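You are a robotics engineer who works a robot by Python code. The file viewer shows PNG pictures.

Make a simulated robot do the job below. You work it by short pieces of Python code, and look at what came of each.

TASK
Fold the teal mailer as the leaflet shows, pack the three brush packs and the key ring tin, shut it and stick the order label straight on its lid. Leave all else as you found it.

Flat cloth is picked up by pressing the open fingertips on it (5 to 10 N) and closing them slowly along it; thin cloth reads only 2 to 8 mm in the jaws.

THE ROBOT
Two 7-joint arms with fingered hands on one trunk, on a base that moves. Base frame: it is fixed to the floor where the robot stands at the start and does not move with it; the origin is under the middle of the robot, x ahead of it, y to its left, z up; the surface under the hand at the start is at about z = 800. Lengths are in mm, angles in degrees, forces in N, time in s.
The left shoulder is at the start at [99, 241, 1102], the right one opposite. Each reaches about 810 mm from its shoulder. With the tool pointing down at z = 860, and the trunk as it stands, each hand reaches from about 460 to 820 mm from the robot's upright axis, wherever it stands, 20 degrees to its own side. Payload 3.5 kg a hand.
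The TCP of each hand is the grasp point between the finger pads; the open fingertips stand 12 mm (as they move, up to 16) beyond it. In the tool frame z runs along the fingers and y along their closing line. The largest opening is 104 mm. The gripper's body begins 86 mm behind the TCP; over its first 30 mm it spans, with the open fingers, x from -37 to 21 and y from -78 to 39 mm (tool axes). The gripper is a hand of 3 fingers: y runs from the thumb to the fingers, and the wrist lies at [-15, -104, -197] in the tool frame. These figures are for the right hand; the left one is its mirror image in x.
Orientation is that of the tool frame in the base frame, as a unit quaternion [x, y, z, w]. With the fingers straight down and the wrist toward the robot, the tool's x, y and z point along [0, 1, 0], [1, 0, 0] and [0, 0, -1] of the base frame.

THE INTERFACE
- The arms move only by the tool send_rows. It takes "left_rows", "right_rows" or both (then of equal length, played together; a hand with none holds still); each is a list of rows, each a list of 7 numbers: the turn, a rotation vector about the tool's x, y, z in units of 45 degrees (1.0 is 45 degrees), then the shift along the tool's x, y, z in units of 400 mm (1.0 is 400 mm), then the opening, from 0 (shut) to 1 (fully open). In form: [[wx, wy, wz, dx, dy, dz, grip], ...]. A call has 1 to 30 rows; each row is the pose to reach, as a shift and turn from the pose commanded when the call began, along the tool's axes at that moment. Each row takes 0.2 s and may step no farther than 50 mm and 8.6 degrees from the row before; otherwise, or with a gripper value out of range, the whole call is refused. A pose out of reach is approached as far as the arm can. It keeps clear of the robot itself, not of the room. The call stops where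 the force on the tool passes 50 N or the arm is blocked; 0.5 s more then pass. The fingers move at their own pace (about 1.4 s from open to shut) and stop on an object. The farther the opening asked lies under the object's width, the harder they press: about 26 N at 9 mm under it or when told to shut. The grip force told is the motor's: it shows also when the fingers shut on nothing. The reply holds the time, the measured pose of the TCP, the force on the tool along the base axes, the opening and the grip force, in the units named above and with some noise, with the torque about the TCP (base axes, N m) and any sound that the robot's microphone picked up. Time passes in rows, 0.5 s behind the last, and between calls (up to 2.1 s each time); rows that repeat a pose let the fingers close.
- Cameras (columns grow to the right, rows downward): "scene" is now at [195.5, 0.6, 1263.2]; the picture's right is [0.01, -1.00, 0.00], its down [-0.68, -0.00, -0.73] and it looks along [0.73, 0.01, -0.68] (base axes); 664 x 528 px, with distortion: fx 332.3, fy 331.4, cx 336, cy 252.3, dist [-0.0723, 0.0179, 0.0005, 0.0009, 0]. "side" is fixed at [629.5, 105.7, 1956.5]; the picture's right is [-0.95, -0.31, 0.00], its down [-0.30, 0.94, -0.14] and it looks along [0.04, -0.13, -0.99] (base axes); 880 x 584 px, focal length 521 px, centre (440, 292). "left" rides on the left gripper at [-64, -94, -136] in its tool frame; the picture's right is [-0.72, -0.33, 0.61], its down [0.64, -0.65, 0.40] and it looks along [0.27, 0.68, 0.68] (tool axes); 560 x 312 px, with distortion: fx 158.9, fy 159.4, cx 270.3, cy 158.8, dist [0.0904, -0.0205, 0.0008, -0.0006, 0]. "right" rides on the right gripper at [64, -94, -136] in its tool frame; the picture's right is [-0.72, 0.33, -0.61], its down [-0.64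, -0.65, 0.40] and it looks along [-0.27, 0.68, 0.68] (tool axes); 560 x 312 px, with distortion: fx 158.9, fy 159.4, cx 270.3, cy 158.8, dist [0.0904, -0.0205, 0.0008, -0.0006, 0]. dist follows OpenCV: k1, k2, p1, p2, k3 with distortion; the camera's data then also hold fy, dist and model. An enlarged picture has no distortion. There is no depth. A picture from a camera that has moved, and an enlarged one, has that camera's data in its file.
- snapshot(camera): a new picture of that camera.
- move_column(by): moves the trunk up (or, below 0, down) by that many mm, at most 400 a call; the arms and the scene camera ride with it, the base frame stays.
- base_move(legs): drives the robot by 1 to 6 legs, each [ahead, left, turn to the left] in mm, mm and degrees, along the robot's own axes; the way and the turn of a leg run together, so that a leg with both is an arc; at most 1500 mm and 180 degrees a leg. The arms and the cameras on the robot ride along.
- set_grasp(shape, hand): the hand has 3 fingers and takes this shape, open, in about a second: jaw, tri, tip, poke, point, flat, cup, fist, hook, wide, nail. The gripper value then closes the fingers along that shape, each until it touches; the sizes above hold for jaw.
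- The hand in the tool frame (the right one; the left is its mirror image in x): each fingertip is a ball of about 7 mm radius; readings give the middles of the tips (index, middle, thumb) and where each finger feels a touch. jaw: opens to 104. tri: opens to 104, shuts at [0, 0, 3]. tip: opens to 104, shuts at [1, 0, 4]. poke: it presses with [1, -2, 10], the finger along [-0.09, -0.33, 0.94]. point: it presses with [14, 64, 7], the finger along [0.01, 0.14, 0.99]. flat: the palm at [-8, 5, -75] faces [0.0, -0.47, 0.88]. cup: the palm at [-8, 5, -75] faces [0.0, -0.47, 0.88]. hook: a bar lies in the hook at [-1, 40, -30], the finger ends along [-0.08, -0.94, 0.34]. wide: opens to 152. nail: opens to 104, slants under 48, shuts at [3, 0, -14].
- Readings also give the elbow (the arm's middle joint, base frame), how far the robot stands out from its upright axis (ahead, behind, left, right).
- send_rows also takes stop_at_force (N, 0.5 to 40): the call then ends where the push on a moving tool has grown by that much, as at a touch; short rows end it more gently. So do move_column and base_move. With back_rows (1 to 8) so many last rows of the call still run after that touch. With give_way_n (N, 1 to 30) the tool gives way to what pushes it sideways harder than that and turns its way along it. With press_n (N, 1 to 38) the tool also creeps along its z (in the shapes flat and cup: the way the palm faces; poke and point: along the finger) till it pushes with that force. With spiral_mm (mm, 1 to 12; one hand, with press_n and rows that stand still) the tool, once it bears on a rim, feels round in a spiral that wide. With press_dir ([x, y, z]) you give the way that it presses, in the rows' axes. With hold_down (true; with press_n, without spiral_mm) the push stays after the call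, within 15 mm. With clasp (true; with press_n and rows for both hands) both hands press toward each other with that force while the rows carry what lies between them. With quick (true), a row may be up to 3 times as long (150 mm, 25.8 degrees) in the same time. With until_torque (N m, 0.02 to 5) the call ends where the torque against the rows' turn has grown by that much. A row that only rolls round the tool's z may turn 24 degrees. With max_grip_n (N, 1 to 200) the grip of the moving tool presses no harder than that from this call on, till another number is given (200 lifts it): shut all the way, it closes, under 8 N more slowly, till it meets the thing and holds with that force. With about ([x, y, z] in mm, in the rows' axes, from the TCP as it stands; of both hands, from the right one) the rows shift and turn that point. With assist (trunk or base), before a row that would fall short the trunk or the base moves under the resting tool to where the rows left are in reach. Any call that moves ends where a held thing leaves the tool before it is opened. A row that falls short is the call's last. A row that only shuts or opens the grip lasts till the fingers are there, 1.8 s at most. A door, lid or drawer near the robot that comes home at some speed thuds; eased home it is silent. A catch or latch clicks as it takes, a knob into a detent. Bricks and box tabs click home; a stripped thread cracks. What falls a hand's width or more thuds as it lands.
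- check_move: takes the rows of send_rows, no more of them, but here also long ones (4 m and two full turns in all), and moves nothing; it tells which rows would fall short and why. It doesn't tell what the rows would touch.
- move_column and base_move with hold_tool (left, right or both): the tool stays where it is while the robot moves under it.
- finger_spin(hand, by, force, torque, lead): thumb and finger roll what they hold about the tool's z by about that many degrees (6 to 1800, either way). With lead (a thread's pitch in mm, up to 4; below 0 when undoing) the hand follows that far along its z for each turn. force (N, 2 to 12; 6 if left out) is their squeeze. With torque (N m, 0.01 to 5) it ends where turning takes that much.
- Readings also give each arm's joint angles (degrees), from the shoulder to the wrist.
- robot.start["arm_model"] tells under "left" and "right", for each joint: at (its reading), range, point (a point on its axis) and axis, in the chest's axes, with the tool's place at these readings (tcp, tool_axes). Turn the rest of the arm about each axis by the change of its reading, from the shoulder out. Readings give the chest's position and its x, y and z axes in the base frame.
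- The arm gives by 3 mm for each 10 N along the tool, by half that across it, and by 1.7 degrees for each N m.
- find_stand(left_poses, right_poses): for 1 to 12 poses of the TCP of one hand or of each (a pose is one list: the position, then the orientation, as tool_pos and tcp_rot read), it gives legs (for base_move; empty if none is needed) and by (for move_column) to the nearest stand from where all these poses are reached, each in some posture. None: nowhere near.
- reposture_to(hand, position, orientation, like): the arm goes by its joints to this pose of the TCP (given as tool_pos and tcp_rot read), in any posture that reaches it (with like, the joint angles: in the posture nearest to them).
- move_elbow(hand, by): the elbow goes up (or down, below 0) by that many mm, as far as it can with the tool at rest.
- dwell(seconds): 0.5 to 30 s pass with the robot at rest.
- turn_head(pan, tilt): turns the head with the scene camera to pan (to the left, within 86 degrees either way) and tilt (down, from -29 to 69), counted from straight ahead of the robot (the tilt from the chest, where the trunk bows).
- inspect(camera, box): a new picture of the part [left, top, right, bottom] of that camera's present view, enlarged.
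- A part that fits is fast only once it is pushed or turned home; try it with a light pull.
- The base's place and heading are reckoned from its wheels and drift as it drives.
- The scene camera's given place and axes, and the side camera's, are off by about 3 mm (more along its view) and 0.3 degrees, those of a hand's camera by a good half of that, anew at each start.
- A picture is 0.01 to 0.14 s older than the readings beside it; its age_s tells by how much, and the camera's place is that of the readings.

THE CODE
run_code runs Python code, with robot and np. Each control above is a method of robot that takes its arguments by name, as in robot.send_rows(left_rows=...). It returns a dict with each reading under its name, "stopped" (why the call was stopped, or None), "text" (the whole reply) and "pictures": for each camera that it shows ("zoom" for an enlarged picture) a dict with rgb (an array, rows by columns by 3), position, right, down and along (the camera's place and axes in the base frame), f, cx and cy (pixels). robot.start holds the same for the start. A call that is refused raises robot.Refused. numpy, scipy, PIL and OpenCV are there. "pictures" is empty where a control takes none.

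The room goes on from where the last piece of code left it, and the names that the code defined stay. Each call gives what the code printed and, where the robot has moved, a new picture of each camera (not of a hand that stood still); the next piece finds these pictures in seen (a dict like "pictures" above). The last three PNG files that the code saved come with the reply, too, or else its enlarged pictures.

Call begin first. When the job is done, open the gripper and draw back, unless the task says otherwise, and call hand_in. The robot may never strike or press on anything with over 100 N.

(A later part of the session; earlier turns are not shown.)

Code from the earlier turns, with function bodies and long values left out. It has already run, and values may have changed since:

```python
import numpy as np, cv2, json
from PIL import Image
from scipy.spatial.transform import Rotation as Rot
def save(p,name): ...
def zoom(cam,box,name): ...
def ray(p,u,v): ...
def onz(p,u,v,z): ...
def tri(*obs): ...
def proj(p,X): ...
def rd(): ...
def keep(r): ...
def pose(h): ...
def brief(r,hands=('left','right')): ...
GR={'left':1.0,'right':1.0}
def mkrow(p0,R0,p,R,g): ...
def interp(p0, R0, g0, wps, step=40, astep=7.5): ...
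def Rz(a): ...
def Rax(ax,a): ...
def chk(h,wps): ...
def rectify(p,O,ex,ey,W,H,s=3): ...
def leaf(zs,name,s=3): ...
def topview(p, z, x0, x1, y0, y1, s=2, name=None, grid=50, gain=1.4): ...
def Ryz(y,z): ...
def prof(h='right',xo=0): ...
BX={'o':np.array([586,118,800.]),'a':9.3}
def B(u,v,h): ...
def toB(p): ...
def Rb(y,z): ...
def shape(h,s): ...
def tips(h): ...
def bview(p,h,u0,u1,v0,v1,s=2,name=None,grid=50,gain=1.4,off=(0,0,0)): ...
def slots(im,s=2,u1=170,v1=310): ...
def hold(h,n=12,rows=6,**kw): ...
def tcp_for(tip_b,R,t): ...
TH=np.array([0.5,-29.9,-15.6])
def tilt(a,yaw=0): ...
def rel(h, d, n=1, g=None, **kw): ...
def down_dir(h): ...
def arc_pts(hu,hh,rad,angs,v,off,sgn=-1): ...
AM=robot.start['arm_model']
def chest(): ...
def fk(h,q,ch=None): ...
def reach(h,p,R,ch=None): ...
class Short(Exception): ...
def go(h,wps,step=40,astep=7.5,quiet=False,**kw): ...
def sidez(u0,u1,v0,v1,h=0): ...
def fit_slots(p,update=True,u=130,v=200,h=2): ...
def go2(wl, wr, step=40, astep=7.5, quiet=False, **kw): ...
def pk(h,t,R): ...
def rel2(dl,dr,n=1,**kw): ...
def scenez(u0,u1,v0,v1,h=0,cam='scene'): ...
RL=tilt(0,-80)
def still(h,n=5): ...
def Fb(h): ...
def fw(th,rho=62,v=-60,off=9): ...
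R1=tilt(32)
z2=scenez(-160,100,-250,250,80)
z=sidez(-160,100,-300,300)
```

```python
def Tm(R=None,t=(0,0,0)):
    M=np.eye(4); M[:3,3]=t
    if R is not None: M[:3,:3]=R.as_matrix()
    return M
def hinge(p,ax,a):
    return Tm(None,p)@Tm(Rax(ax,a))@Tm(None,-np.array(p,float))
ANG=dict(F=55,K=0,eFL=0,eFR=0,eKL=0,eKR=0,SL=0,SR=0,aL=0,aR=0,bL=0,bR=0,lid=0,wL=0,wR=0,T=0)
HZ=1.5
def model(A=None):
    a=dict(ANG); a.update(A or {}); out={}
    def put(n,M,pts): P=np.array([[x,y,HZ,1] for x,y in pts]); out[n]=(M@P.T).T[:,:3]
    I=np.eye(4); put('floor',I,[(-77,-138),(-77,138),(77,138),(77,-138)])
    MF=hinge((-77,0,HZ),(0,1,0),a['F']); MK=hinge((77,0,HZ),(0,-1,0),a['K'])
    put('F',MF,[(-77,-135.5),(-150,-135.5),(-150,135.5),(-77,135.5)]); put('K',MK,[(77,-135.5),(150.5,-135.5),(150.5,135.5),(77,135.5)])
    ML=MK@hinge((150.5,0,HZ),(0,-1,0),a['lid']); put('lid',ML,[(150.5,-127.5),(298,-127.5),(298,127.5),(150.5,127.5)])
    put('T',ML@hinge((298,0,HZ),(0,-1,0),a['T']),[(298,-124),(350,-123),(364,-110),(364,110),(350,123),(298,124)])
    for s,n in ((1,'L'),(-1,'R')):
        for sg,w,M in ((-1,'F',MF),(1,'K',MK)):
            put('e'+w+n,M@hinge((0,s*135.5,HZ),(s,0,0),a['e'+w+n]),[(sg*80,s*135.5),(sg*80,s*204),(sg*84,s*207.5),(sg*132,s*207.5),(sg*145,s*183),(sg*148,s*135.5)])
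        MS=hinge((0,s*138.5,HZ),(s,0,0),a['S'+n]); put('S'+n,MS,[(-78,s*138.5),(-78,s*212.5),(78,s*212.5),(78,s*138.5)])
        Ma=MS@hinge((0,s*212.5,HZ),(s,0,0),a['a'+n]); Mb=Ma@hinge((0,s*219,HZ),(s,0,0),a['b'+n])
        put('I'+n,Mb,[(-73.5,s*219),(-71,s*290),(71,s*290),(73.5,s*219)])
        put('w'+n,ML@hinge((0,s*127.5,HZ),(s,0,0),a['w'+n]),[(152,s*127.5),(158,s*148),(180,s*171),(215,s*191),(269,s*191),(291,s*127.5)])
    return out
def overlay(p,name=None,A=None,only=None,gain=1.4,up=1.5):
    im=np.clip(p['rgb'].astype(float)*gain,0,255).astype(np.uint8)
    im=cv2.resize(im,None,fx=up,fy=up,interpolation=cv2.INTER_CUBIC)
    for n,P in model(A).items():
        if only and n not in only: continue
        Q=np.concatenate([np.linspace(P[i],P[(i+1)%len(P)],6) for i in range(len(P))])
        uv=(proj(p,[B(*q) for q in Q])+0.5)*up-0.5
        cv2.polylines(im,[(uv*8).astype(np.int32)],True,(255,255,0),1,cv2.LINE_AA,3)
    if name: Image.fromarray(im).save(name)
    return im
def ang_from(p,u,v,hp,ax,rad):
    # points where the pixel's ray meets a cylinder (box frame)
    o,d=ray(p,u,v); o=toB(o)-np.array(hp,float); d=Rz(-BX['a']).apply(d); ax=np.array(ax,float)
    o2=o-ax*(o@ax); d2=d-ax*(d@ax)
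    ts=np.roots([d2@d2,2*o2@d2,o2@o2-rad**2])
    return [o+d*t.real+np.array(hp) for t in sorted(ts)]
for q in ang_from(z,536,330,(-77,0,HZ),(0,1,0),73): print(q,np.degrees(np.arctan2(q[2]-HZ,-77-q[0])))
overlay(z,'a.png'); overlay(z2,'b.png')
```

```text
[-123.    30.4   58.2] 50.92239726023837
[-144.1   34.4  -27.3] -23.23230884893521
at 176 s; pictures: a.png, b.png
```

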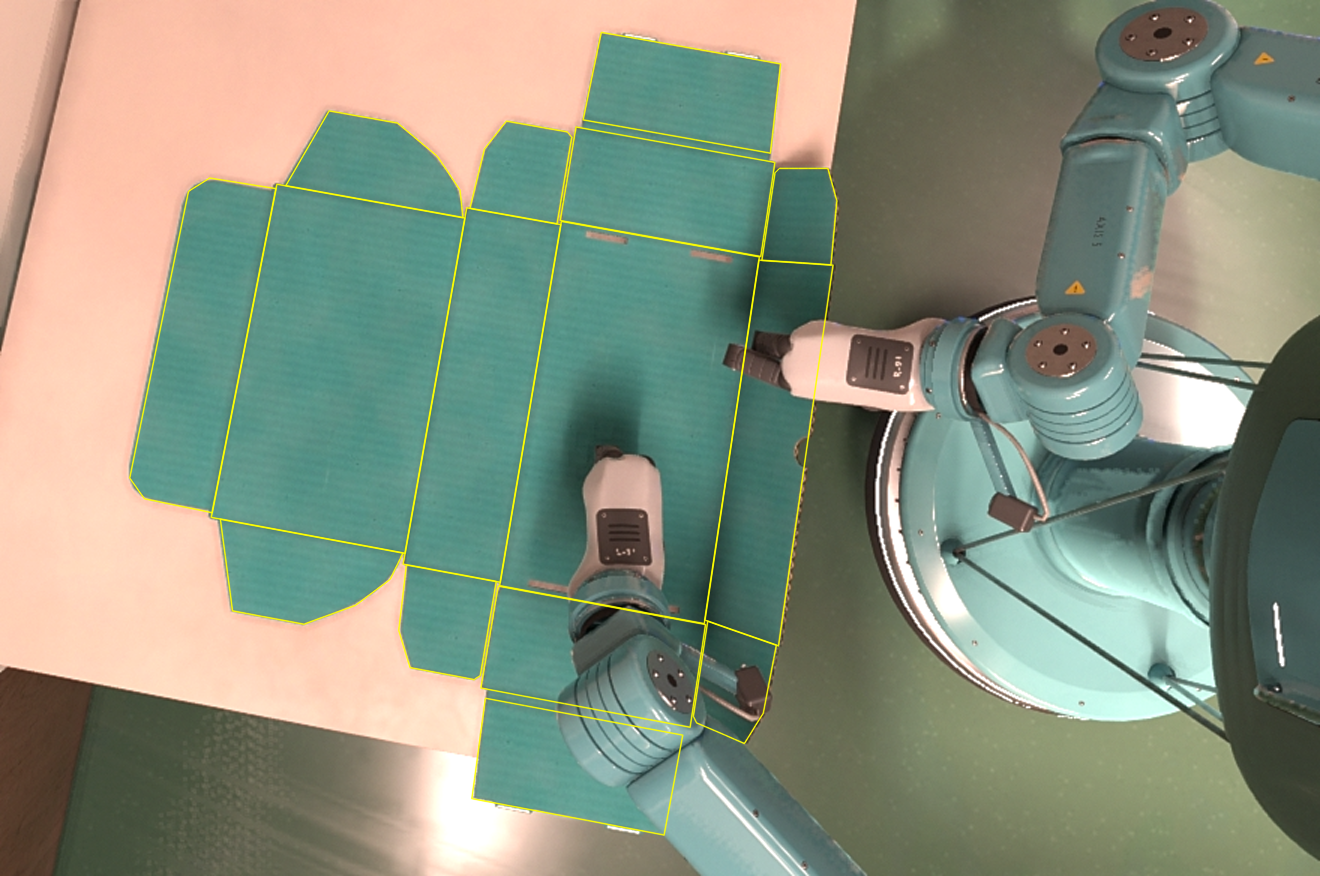

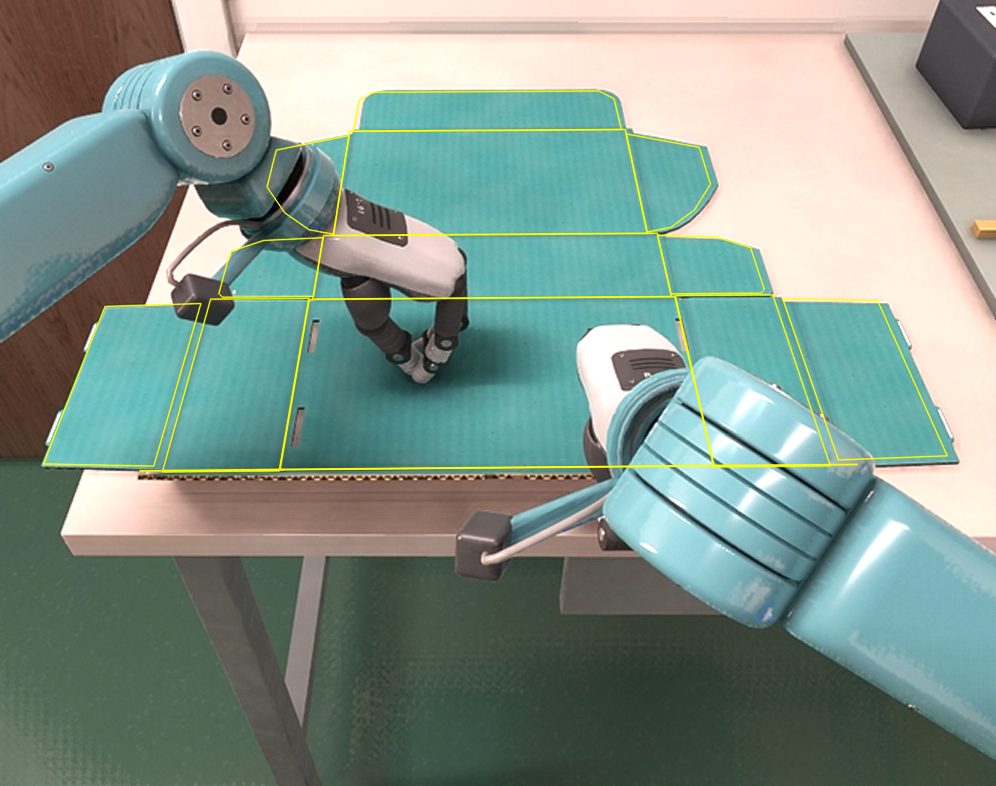

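```python
r=rel('right',[-8,0,-14],2)
go('right',[fw(42,v=-50)],quiet=True)
go('right',[fw(a,v=-50) for a in range(48,103,6)]+[(None,None,None,4)],quiet=True); print(Fb('right'),tips('right')[2],Fb('left'))
go('right',[fw(a,v=-50) for a in range(108,133,6)]+[(None,None,None,5)],quiet=True); print(Fb('right'),tips('right')[2],Fb('left'))
z=sidez(-160,100,-300,300); overlay(z,'a.png',dict(F=128))
go('right',[fw(a,v=-50) for a in range(120,59,-10)],quiet=True)
z=sidez(-160,100,-300,300); fit_slots(z); overlay(z,'b.png',dict(F=90))
```

```text
[-4.9  0.8 -1.3] [-72.3 -51.1  63.7] [ 3.3 -1.6 14.2]
[-5.8 -0.9  1.7] [-42.8 -47.2  56.6] [ 2.5 -1.6 14.8]
slots [[41.43399638336348, -131.99005424954794], [-40.19936204146731, -132.16267942583733]]
shift [ 0.3 -0.1] turn 0.12
{'o': array([483.5, 104.1, 800. ]), 'a': np.float64(7.756881898871129)}
at 189 s; pictures: scene, right, side, a.png, b.png
```

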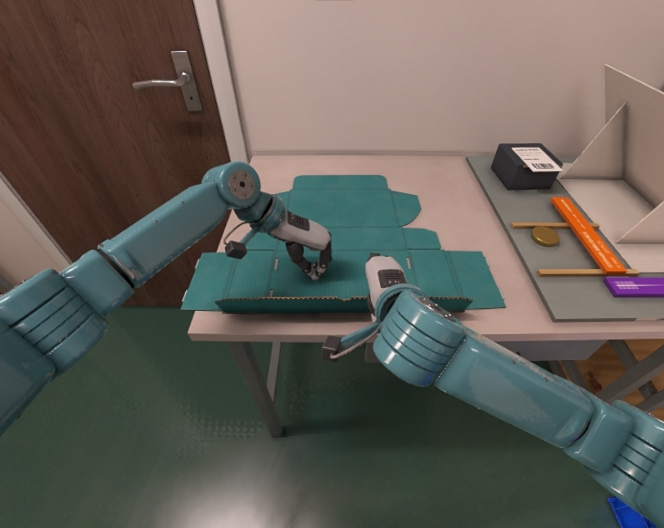

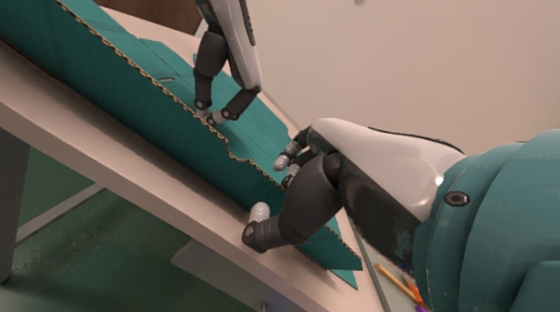

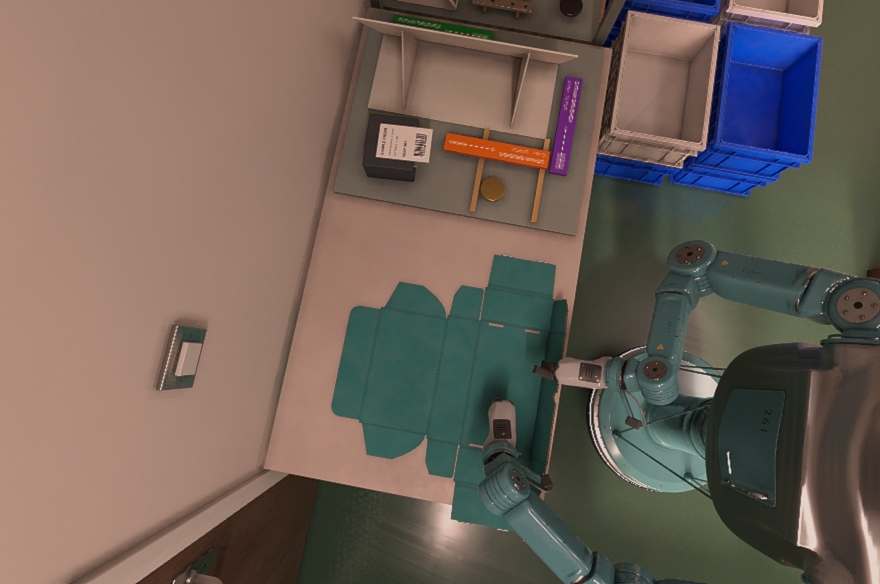

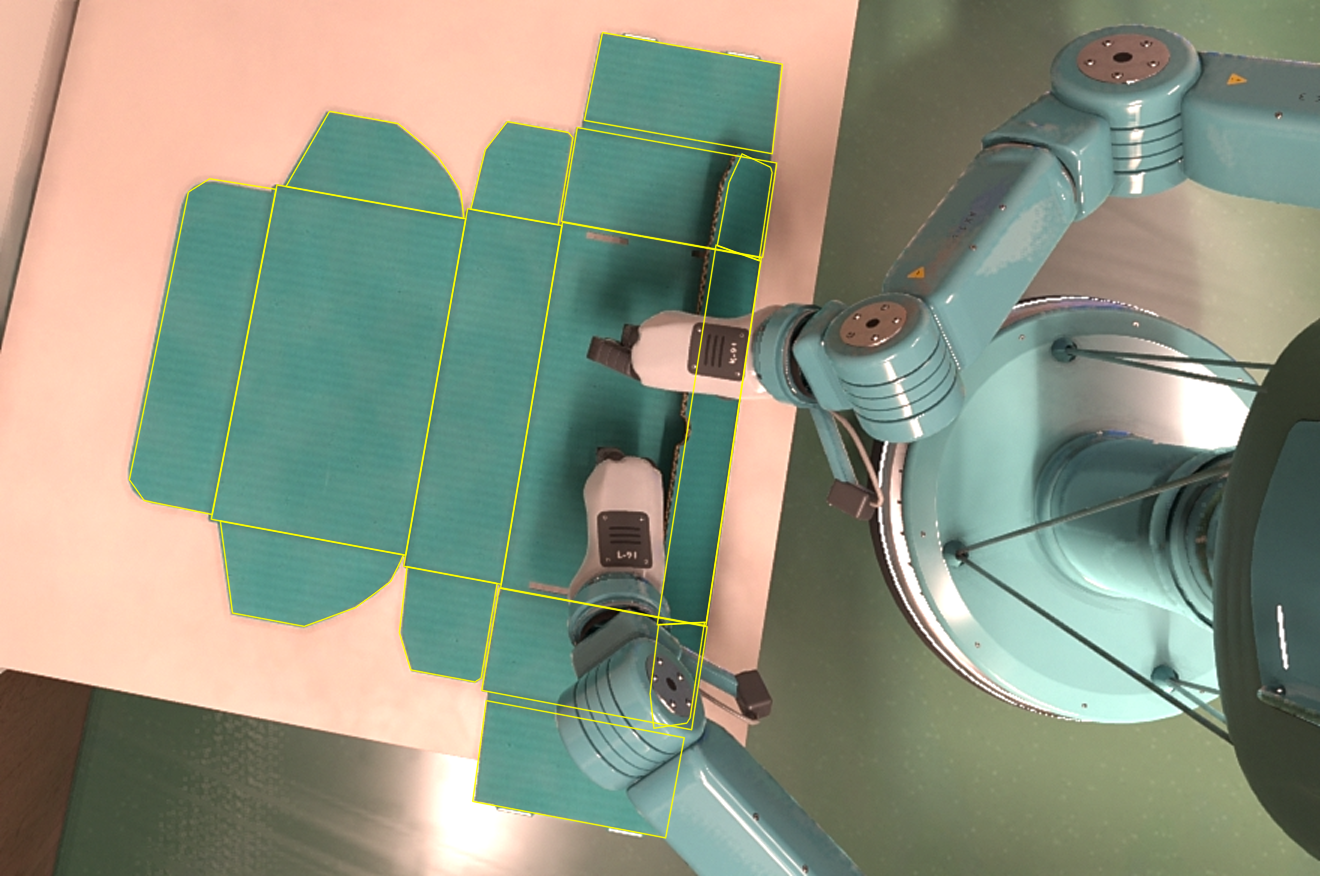

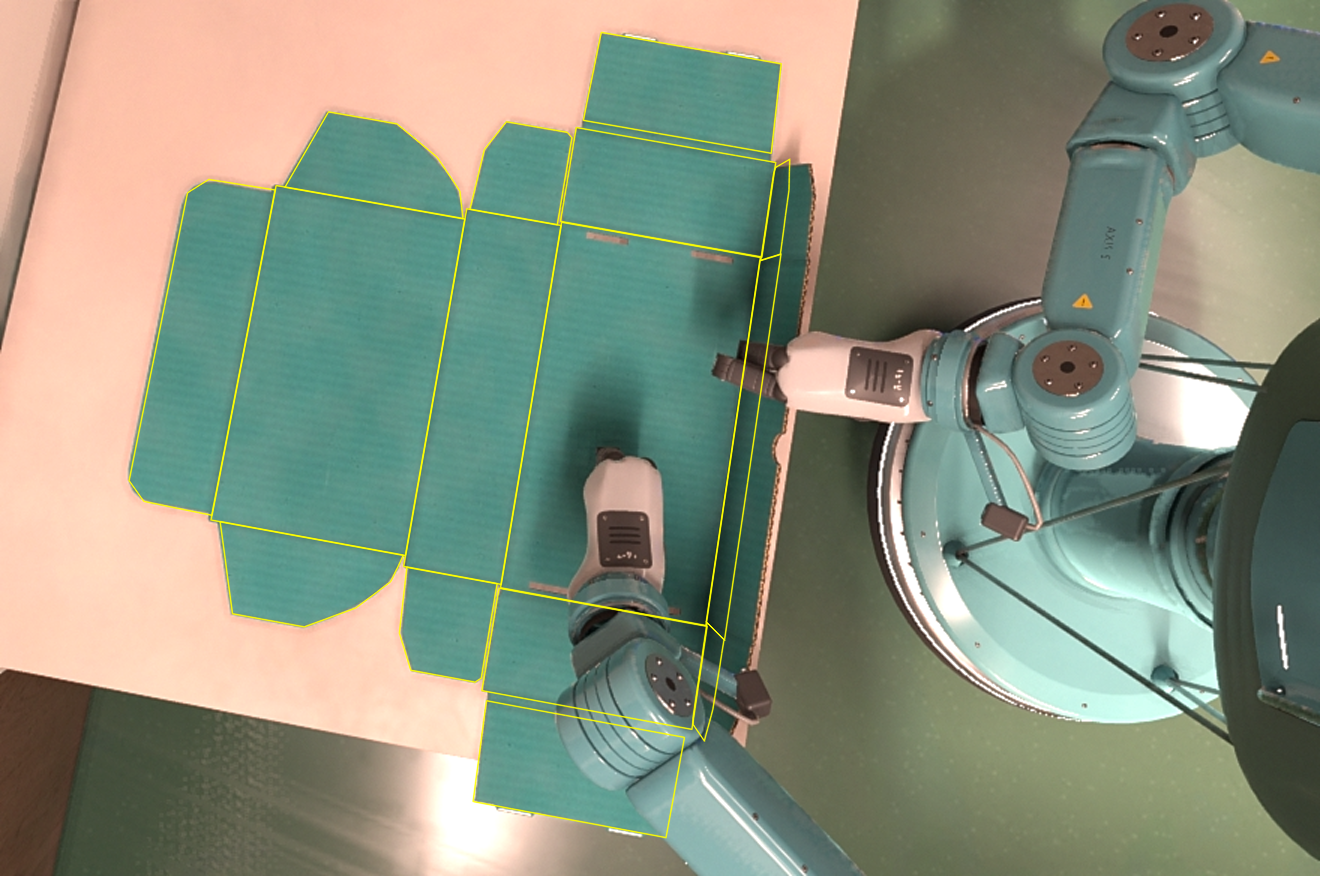

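```python
def edge_scan(z,A,key,panel,edge,lo,hi,f0=0.1,f1=0.9):
    # score the brown flute edge along a model edge for a range of angles
    im=z['rgb'].astype(float); sc=cv2.GaussianBlur(im[...,0]-im[...,1],(0,0),0.8); lum=im.sum(2)
    out=[]
    for a in np.arange(lo,hi,1.0):
        P=model({**A,key:a})[panel]; Q=P[edge[0]]+np.linspace(f0,f1,80)[:,None]*(P[edge[1]]-P[edge[0]])
        uv=proj(z,[B(*q) for q in Q]).astype(np.float32)
        out.append((a,float(np.median(cv2.remap(sc.astype(np.float32),uv[None,:,0],uv[None,:,1],cv2.INTER_LINEAR)))))
    o=np.array(out); m=o[:,1]>-8
    return o[np.argmax(m),0],o[len(m)-1-np.argmax(m[::-1]),0]
def fang():
    z=sidez(-160,0,-220,220); return edge_scan(z,{},'F','F',(1,2),40,120,0.55,0.8)
print('now',fang())
keep(robot.dwell(seconds=8)); print('later',fang())
go('right',[fw(a,v=-50) for a in range(66,133,6)]+[(None,None,None,5)],quiet=True); print(Fb('right'))
for i in range(3):
    keep(robot.dwell(seconds=5)); print(Fb('right'))
for a in (120,105,90,75,60):
    go('right',[fw(a+7,v=-50),fw(a,v=-50),(None,None,None,5)],quiet=True); print(a,Fb('right'))
print('after',fang())
```

```text
now (np.float64(40.0), np.float64(75.0))
later (np.float64(40.0), np.float64(74.0))
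[-5.   0.3  1.8]
[-3.2  0.1  2.3]
[-3.5  0.3  2.3]
[-2.   0.7  2.6]
120 [-0.4 -1.2  1.1]
105 [ 0.5 -0.3  0.3]
90 [0.6 0.6 0.2]
75 [ 0.2 -0.4 -0.8]
60 [-0.1 -0.6 -0.4]
after (np.float64(40.0), np.float64(99.0))
at 228 s; pictures: scene, side, 169_zoom.png, 171_zoom.png, 181_zoom.png
```

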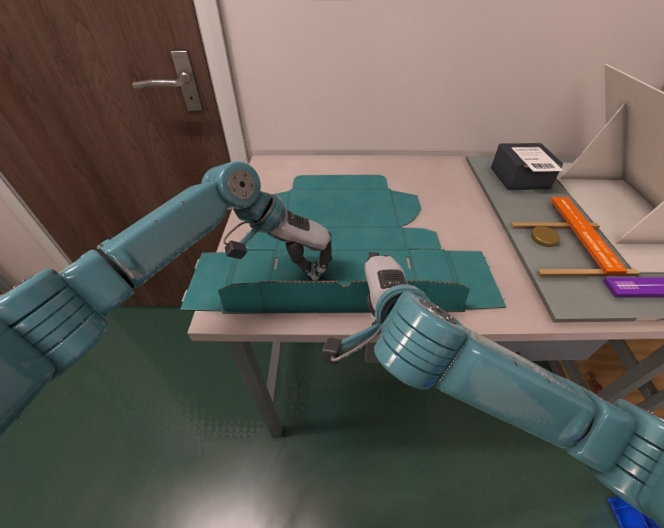

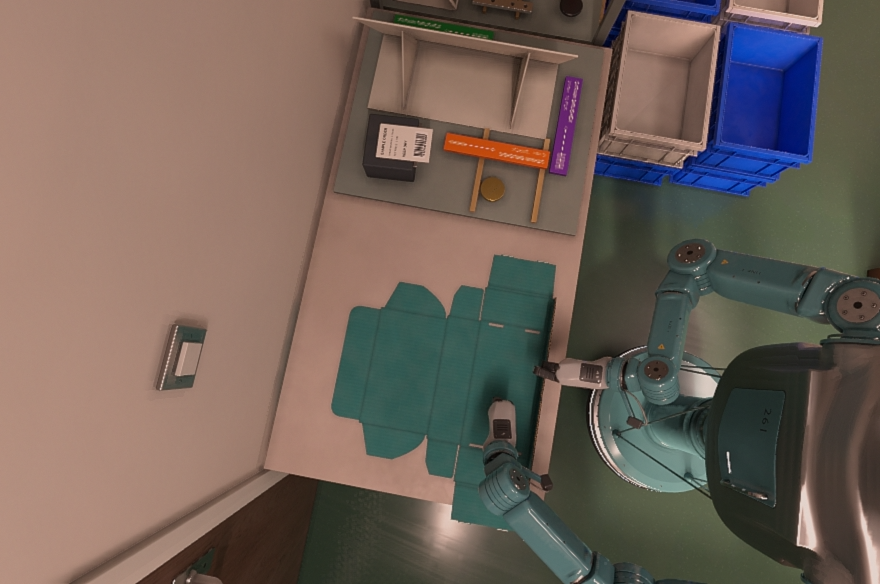

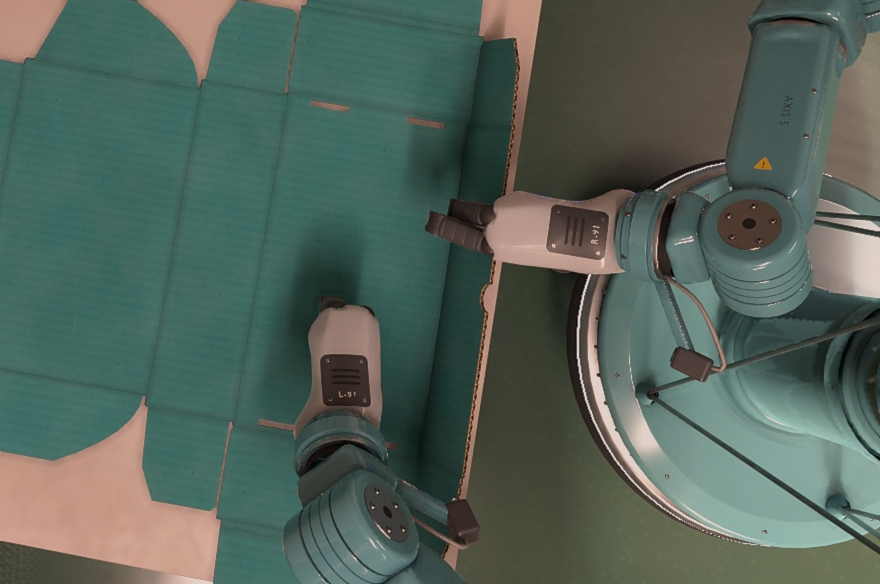

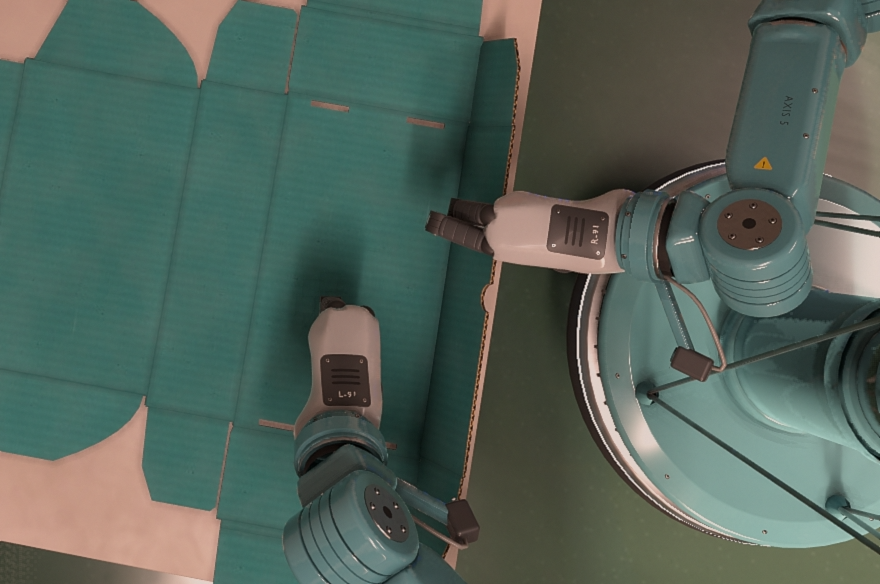

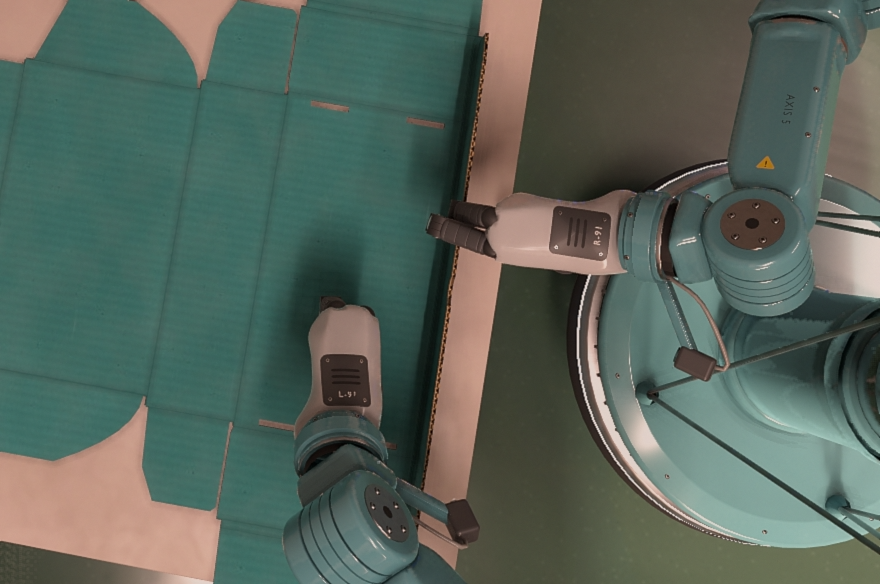

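```python
ANG['F']=97
r=rel('right',[10,0,70],3); r=rel('left',[0,0,30],2)
go('left',[(B(-20,200,170),tilt(0,-40),None)],quiet=True)
def chain(pts,rs,n=4):
    out=[]
    for i in range(len(pts)-1):
        for t in np.linspace(0,1,n,endpoint=False): out.append([*(np.array(pts[i])*(1-t)+np.array(pts[i+1])*t),rs[i]*(1-t)+rs[i+1]*t])
    out.append([*pts[-1],rs[-1]]); return np.array(out,float)
def spheres(h,sh,g=1):
    P={}
    P['wrist']=np.array([[-15,-104,-197,52],[-12,-72,-152,37]],float)
    P['palm']=np.array([[-8,-42,-118,28],[6,-10,-103,19],[-16,-10,-103,19],[10,20,-88,13],[-15,20,-88,13]],float)
    P['cam']=np.array([[64,-97,-142,22],[30,-88,-152,14]],float)
    L=lambda a,b: np.array(a,float)*(1-g)+np.array(b,float)*g
    if sh in('jaw','tip'):
        P['thumb']=chain([(8,-25,-98),L((4,-25,-48),(4,-41,-50)),L((1,-15,-17),(1,-54,-19)),L((0,-7,3),(0,-59,2))],[15,12,9,7.5])
        P['index']=chain([(9,30,-80),L((7,21,-36),(7,47,-37)),L((6,13,-12),(6,55,-12)),L((6,7,4),(6,58,3.5))],[9,9,8,7.5])
        P['middle']=chain([(-11,30,-80),L((-11,31,-30),(-11,62,-38)),L((-11,18,-8),(-11,66,-10)),L((-11,7,4),(-11,60,4))],[9,9,8,7.5]) if sh=='jaw' else chain([(-11,30,-80),(-10,31,-29),(-10,3,-29),(-10,-3,-47)],[9,9,8,7.5])
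    elif sh=='nail':
        k=g/0.42; L=lambda a,b: np.array(a,float)*(1-k)+np.array(b,float)*k
        P['thumb']=chain([(8,-25,-98),L((4,-40,-50),(4,-47,-52)),L((2,-28,-21),(1,-52,-22)),L((2,-7,-15),(1,-29.5,-15.4))],[15,12,9,7.5])
        P['index']=chain([(9,30,-80),L((4,39,-33),(4,57,-43)),L((3,21,-15),(2,46,-19)),L((3,7,-14),(2,28.6,-14.2))],[9,9,8,7.5])
        P['middle']=chain([(-11,30,-80),(-10,31,-29),(-10,3,-29),(-10,-3,-47)],[9,9,8,7.5])
    elif sh=='poke':
        P['thumb']=chain([(8,-25,-98),(12,-42,-52),(14,-15,-29),(14,4,-36)],[15,12,9,7.5])
        P['index']=chain([(9,30,-80),(6,10,-37),(4,4,-13),(2.7,-2,2)],[9,9,8,7.5])
        P['middle']=chain([(-11,30,-80),(-10,35,-28),(-10,8,-24),(-10,-3,-42)],[9,9,8,7.5])
    elif sh=='point':
        P['thumb']=chain([(8,-25,-98),(18,-12,-60),(20,17,-38),(19,35,-29)],[15,12,9,7.5])
        P['index']=chain([(9,30,-80),(11,56,-43),(13,63,-19),(13.7,63.2,-1.3)],[9,9,8,7.5])
        P['middle']=chain([(-11,30,-80),(-10,22,-29),(-10,-4,-35),(-10,-7,-55)],[9,9,8,7.5])
    if h=='left':
        for k in P: P[k][:,0]*=-1
    return P
def poly_dist(X,P):
    n=np.cross(P[1]-P[0],P[-1]-P[0]); n/=np.linalg.norm(n); d=(X-P[0])@n; Y=X-np.outer(d,n)
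    ins=np.ones(len(X),bool); de=np.full(len(X),1e9); c=P.mean(0)
    for i in range(len(P)):
        a,b=P[i],P[(i+1)%len(P)]; e=b-a; m=np.cross(n,e); m*=np.sign(m@(c-a))
        ins&=((Y-a)@m>=0); t=np.clip((X-a)@e/(e@e),0,1); de=np.minimum(de,np.linalg.norm(X-a-np.outer(t,e),axis=1))
    return np.where(ins,np.abs(d),de)
TABA=7.3; TABC=np.array([326.,352.,800.])
def clear(h,sh,g,p,R,A=None,lim=8):
    M=model(A); out=[]
    for k,S in spheres(h,sh,g).items():
        W=p+R.apply(S[:,:3]); X=Rz(-BX['a']).apply(W-BX['o'])
        for n,P in M.items():
            d=(poly_dist(X,P)-S[:,3]-1.5).min()
            if d<lim: out.append('%s/%s %.0f'%(k,n,d))
        T=Rz(-TABA).apply(W-TABC); q=np.maximum(np.stack([-T[:,0],T[:,1],T[:,2]],1),0)
        d=(np.linalg.norm(q,axis=1)-S[:,3]).min()
        if d<lim: out.append('%s/table %.0f'%(k,d))
    return out
from scipy.optimize import least_squares
def ik(h,p,R,q0=None,ch=None):
    rg=np.array(AM[h]['range']); q0=np.clip(np.array(q0 if q0 is not None else rd()[h+'_joint angles'],float),rg[:,0]+1,rg[:,1]-1)
    Rm=R.as_matrix(); mid=rg.mean(1); half=np.ptp(rg,axis=1)/2
    def f(q):
        pp,RR,_,_=fk(h,q,ch)
        return np.concatenate([pp-p,Rot.from_matrix(RR@Rm.T).as_rotvec()*200,(q-q0)*0.004,((q-mid)/half)**6*1.5])
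    s=least_squares(f,q0,bounds=(rg[:,0],rg[:,1]),max_nfev=40)
    return s.x,np.linalg.norm(s.fun[:6])
print(toB(TABC), chest())
```

```text
[-122.6  266.9    0. ] (array([ -41.6,   48. , 1132.9]), array([[ 1. , -0.1,  0.2],
       [ 0.1,  1. ,  0. ],
       [-0.2,  0. ,  1. ]]))
at 232 s; pictures: scene, right, left, side
```

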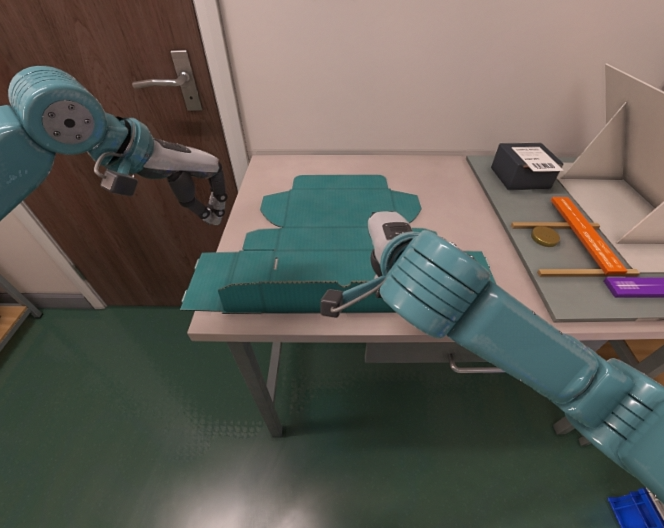

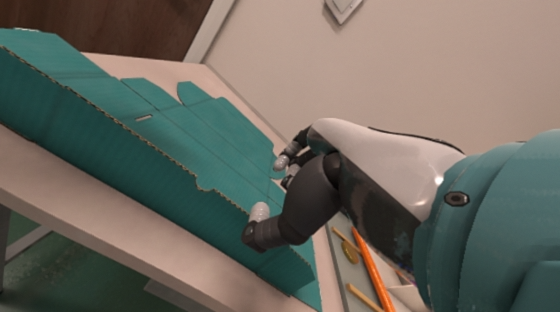

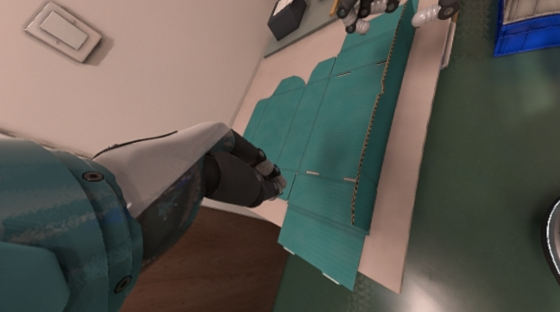

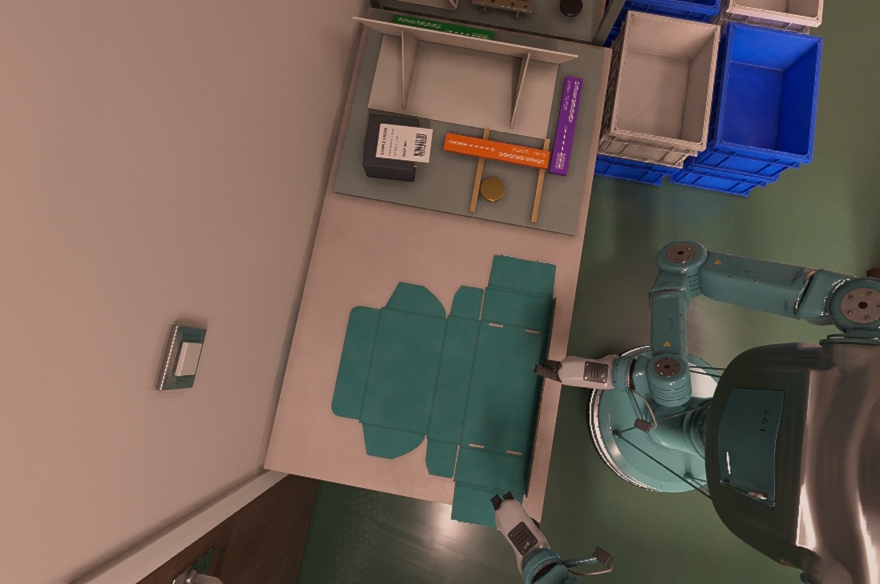

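```python
z=sidez(-160,100,-300,300); fit_slots(z)
BX0=dict(BX)
def jawtips(h,g):
    S=spheres(h,'jaw',g); return S['index'][-1,:3],S['middle'][-1,:3],S['thumb'][-1,:3]
def lidpose(th,rho=150,v=160,g=0.55,off=9.5):
    t=np.radians(th); er=np.array([np.cos(t),0,np.sin(t)]); n=np.array([-np.sin(t),0,np.cos(t)])
    al=np.radians(np.interp(th,[0,60,115],[60,85,110])); psi=np.interp(th,[0,60,115],[20,10,0])
    y=-(np.cos(al)*(-er)+np.sin(al)*n); Rl=Rax(n,psi)*Ryz(y,[0,-1,0]); R=Rz(BX['a'])*Rl
    ix,md,_=jawtips('left',g); t0=max((ix,md),key=lambda t:Rl.apply(t)@n)
    return (tcp_for(np.array([77,v,2])+rho*er-off*n,R,t0),R,g)
def plan(h,sh,items,ch=None,q=None,lim=8):
    for lab,w,A in items:
        q,e=ik(h,w[0],w[1],q,ch)
        print(lab,'reach %.0f'%reach(h,w[0],w[1],ch),'err %.0f'%e,np.round(q).astype(int).tolist(),clear(h,sh,w[2] if w[2] is not None else GR[h],w[0],w[1],A,lim))
    return q
BX['o']=B(8,62,0); BX['a']+=20
c,A_=chest()
for d in ([60,60,0],[110,60,0]):
    ch=(c+Rz(7.3).apply(d),A_); print(d)
    plan('left','jaw',[(th,lidpose(th),dict(K=th)) for th in (0,20,45,70,90,115)],ch)
    Rh=tilt(10,15)
    plan('right','jaw',[('hold',(B(-15,10,13),Rh,0),dict(K=115))],ch,lim=20)
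BX.update(BX0)
```

```text
slots [[41.087826086956525, -131.8382608695652], [39.9432387312187, 132.32888146911517], [-40.996763754045304, 132.2435275080906], [-40.86716171617161, -131.85231023102313]]
shift [-0.2  0.2] turn 0.13
{'o': array([483.3, 104.3, 800. ]), 'a': np.float64(7.88613806645862)}
[60, 60, 0]
0 reach 478 err 0 [42, 37, -37, 81, 55, -32, 133] ['index/wL -1']
20 reach 457 err 0 [34, 34, -24, 88, 57, -31, 116] ['index/wL -1', 'middle/wL 7']
45 reach 423 err 0 [27, 35, -19, 99, 60, -26, 102] ['index/wL -0', 'middle/wL 5']
70 reach 380 err 0 [20, 39, -16, 110, 59, -20, 93] ['index/wL -0', 'middle/wL 2']
90 reach 337 err 0 [11, 39, -12, 121, 53, -19, 88] ['index/wL 2', 'middle/wL 0']
115 reach 302 err 0 [-2, 37, -11, 129, 41, -11, 78] ['index/wL 5', 'middle/wL 1']
hold reach 392 err 0 [54, 23, -60, 107, 26, -66, 32] ['palm/F 19', 'palm/lid 19', 'thumb/floor -2', 'thumb/F 2', 'thumb/table 1', 'index/floor -0', 'index/table 3', 'middle/floor -0', 'middle/lid 16', 'middle/table 3']
[110, 60, 0]
0 reach 435 err 0 [32, 41, -32, 95, 47, -33, 142] ['index/wL -1']
20 reach 415 err 0 [23, 36, -18, 101, 50, -33, 122] ['index/wL -1', 'middle/wL 7']
45 reach 380 err 0 [16, 35, -11, 110, 55, -29, 105] ['index/wL -0', 'middle/wL 5']
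70 reach 339 err 0 [8, 39, -9, 120, 55, -21, 95] ['index/wL -0', 'middle/wL 2']
90 reach 297 err 0 [-1, 39, -5, 130, 50, -19, 88] ['index/wL 2', 'middle/wL 0']
115 reach 268 err 0 [-14, 37, -7, 137, 39, -8, 77] ['index/wL 5', 'middle/wL 1']
hold reach 350 err 0 [49, 25, -61, 118, 20, -71, 36] ['palm/F 19', 'palm/lid 19', 'thumb/floor -2', 'thumb/F 2', 'thumb/table 1', 'index/floor -0', 'index/table 3', 'middle/floor -0', 'middle/lid 16', 'middle/table 3']
at 232 s; pictures: 187_zoom.png
```

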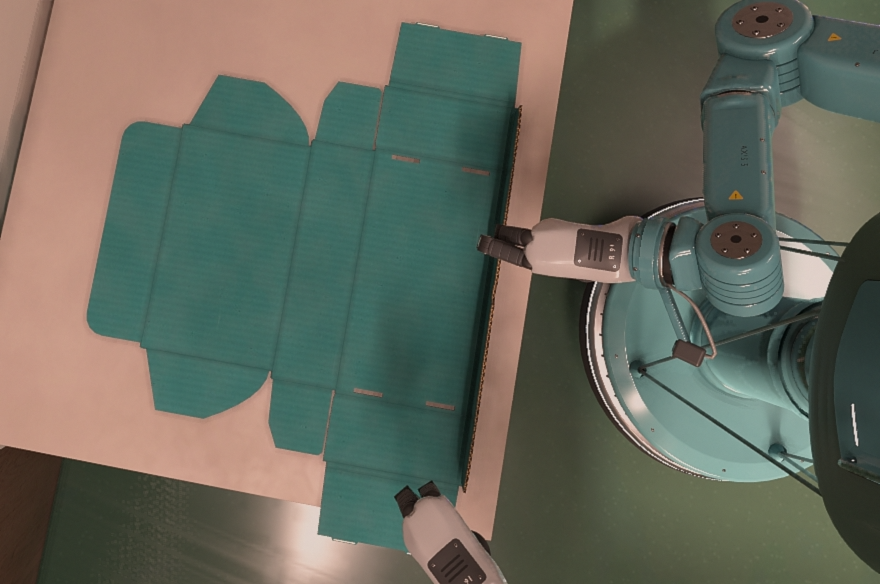

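```python
go('left',[(B(-40,330,200),tilt(0,-40),None)],quiet=True)
r=rel('right',[0,0,25],1)
shape('right','jaw')
R1=tilt(-2)
go('right',[(B(-71,-35,130),R1,0.35,6),(B(-71,-35,48),R1,0.35,4)],quiet=True)
r=rel('right',[0,0,0],6,g=0,max_grip_n=12); brief(r,('right',)); print(tips('right'))
```

```text
t=240.2 stop=None
 right p=[422.   57.3 847. ] F=[-0.8  0.   0.2] w=0.0 gf=11.9 y=[0.99, 0.13, -0.03] z=[-0.03, -0.0, -1.0] j=[60, 16, -57, 106, 21, -100, 59]
  right joints allow a turn about the tool's z of: [130.0, -160.0]
[[-63.  -32.3  43.1]
 [-63.8 -48.4  43.1]
 [-75.2 -38.2  44.6]]
at 240 s; pictures: scene, right, left, side
```

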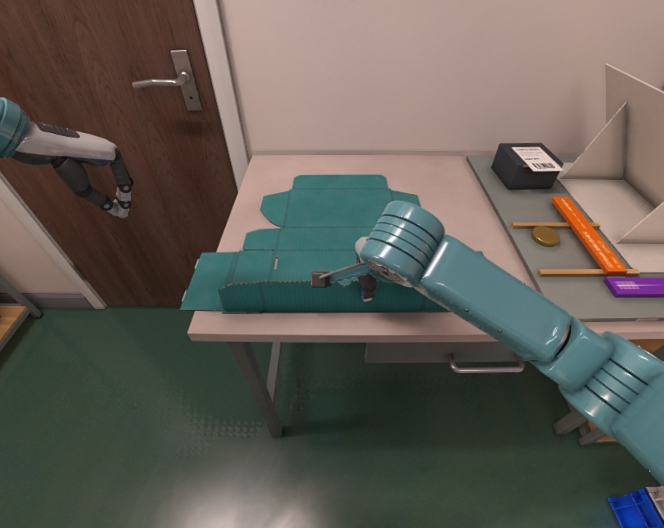

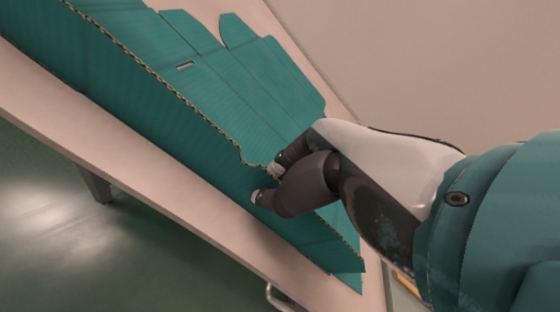

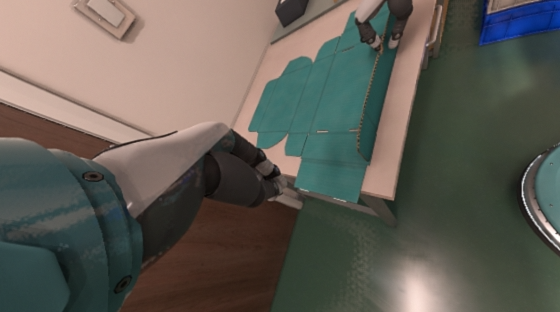

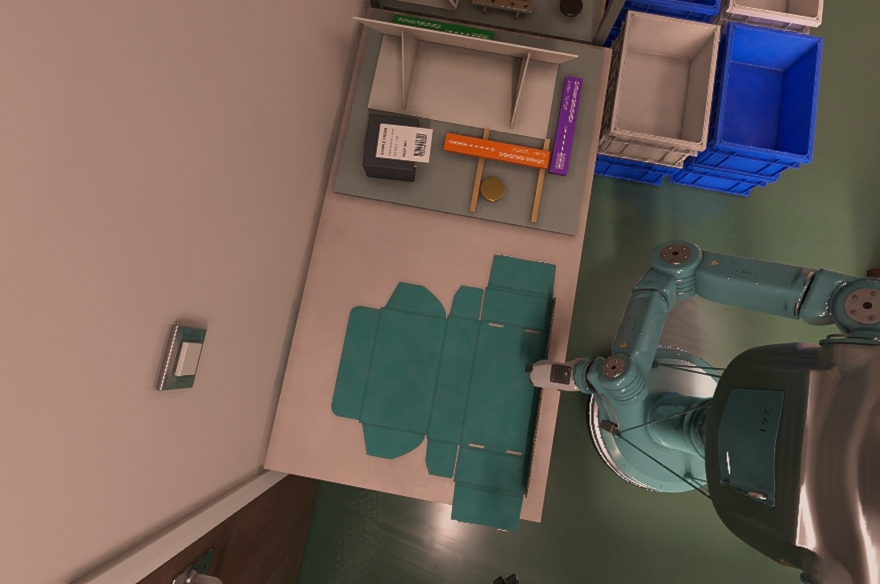

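```python
def drag(h,du,dv,da,n=14,dz=0):
    p,R=pose(h); o=BX['o'].copy(); d=Rz(BX['a']).apply([du,dv,0]); wps=[]
    for i in range(1,n+1):
        t=i/n; wps.append((o+d*t+Rz(da*t).apply(p-o)+[0,0,dz],Rz(da*t)*R,None))
    r=go(h,wps); BX['o']=o+d; BX['a']+=da
drag('right',8,62,20)
z=sidez(-160,370,-300,300); fit_slots(z); overlay(z,'a.png')
```

```text
t=243.5 stop=None
 right p=[438.7 102.  849.5] F=[-0.6  0.3  0.1] w=0.0 gf=11.8 y=[0.88, 0.47, -0.04] z=[-0.03, -0.02, -1.0] j=[64, 13, -57, 97, 30, -86, 40]
  right joints allow a turn about the tool's z of: [110.0, -110.0]
slots [[84.9820143884892, 93.15827338129496], [7.18356643356644, 117.44405594405595], [6.662068965517236, -159.1146551724138], [-70.67077798861479, -135.02751423149903]]
shift [  7.  -20.9] turn -0.10
{'o': array([498.7, 151.6, 800. ]), 'a': np.float64(27.79004211284157)}
at 244 s; pictures: scene, right, side, a.png
```

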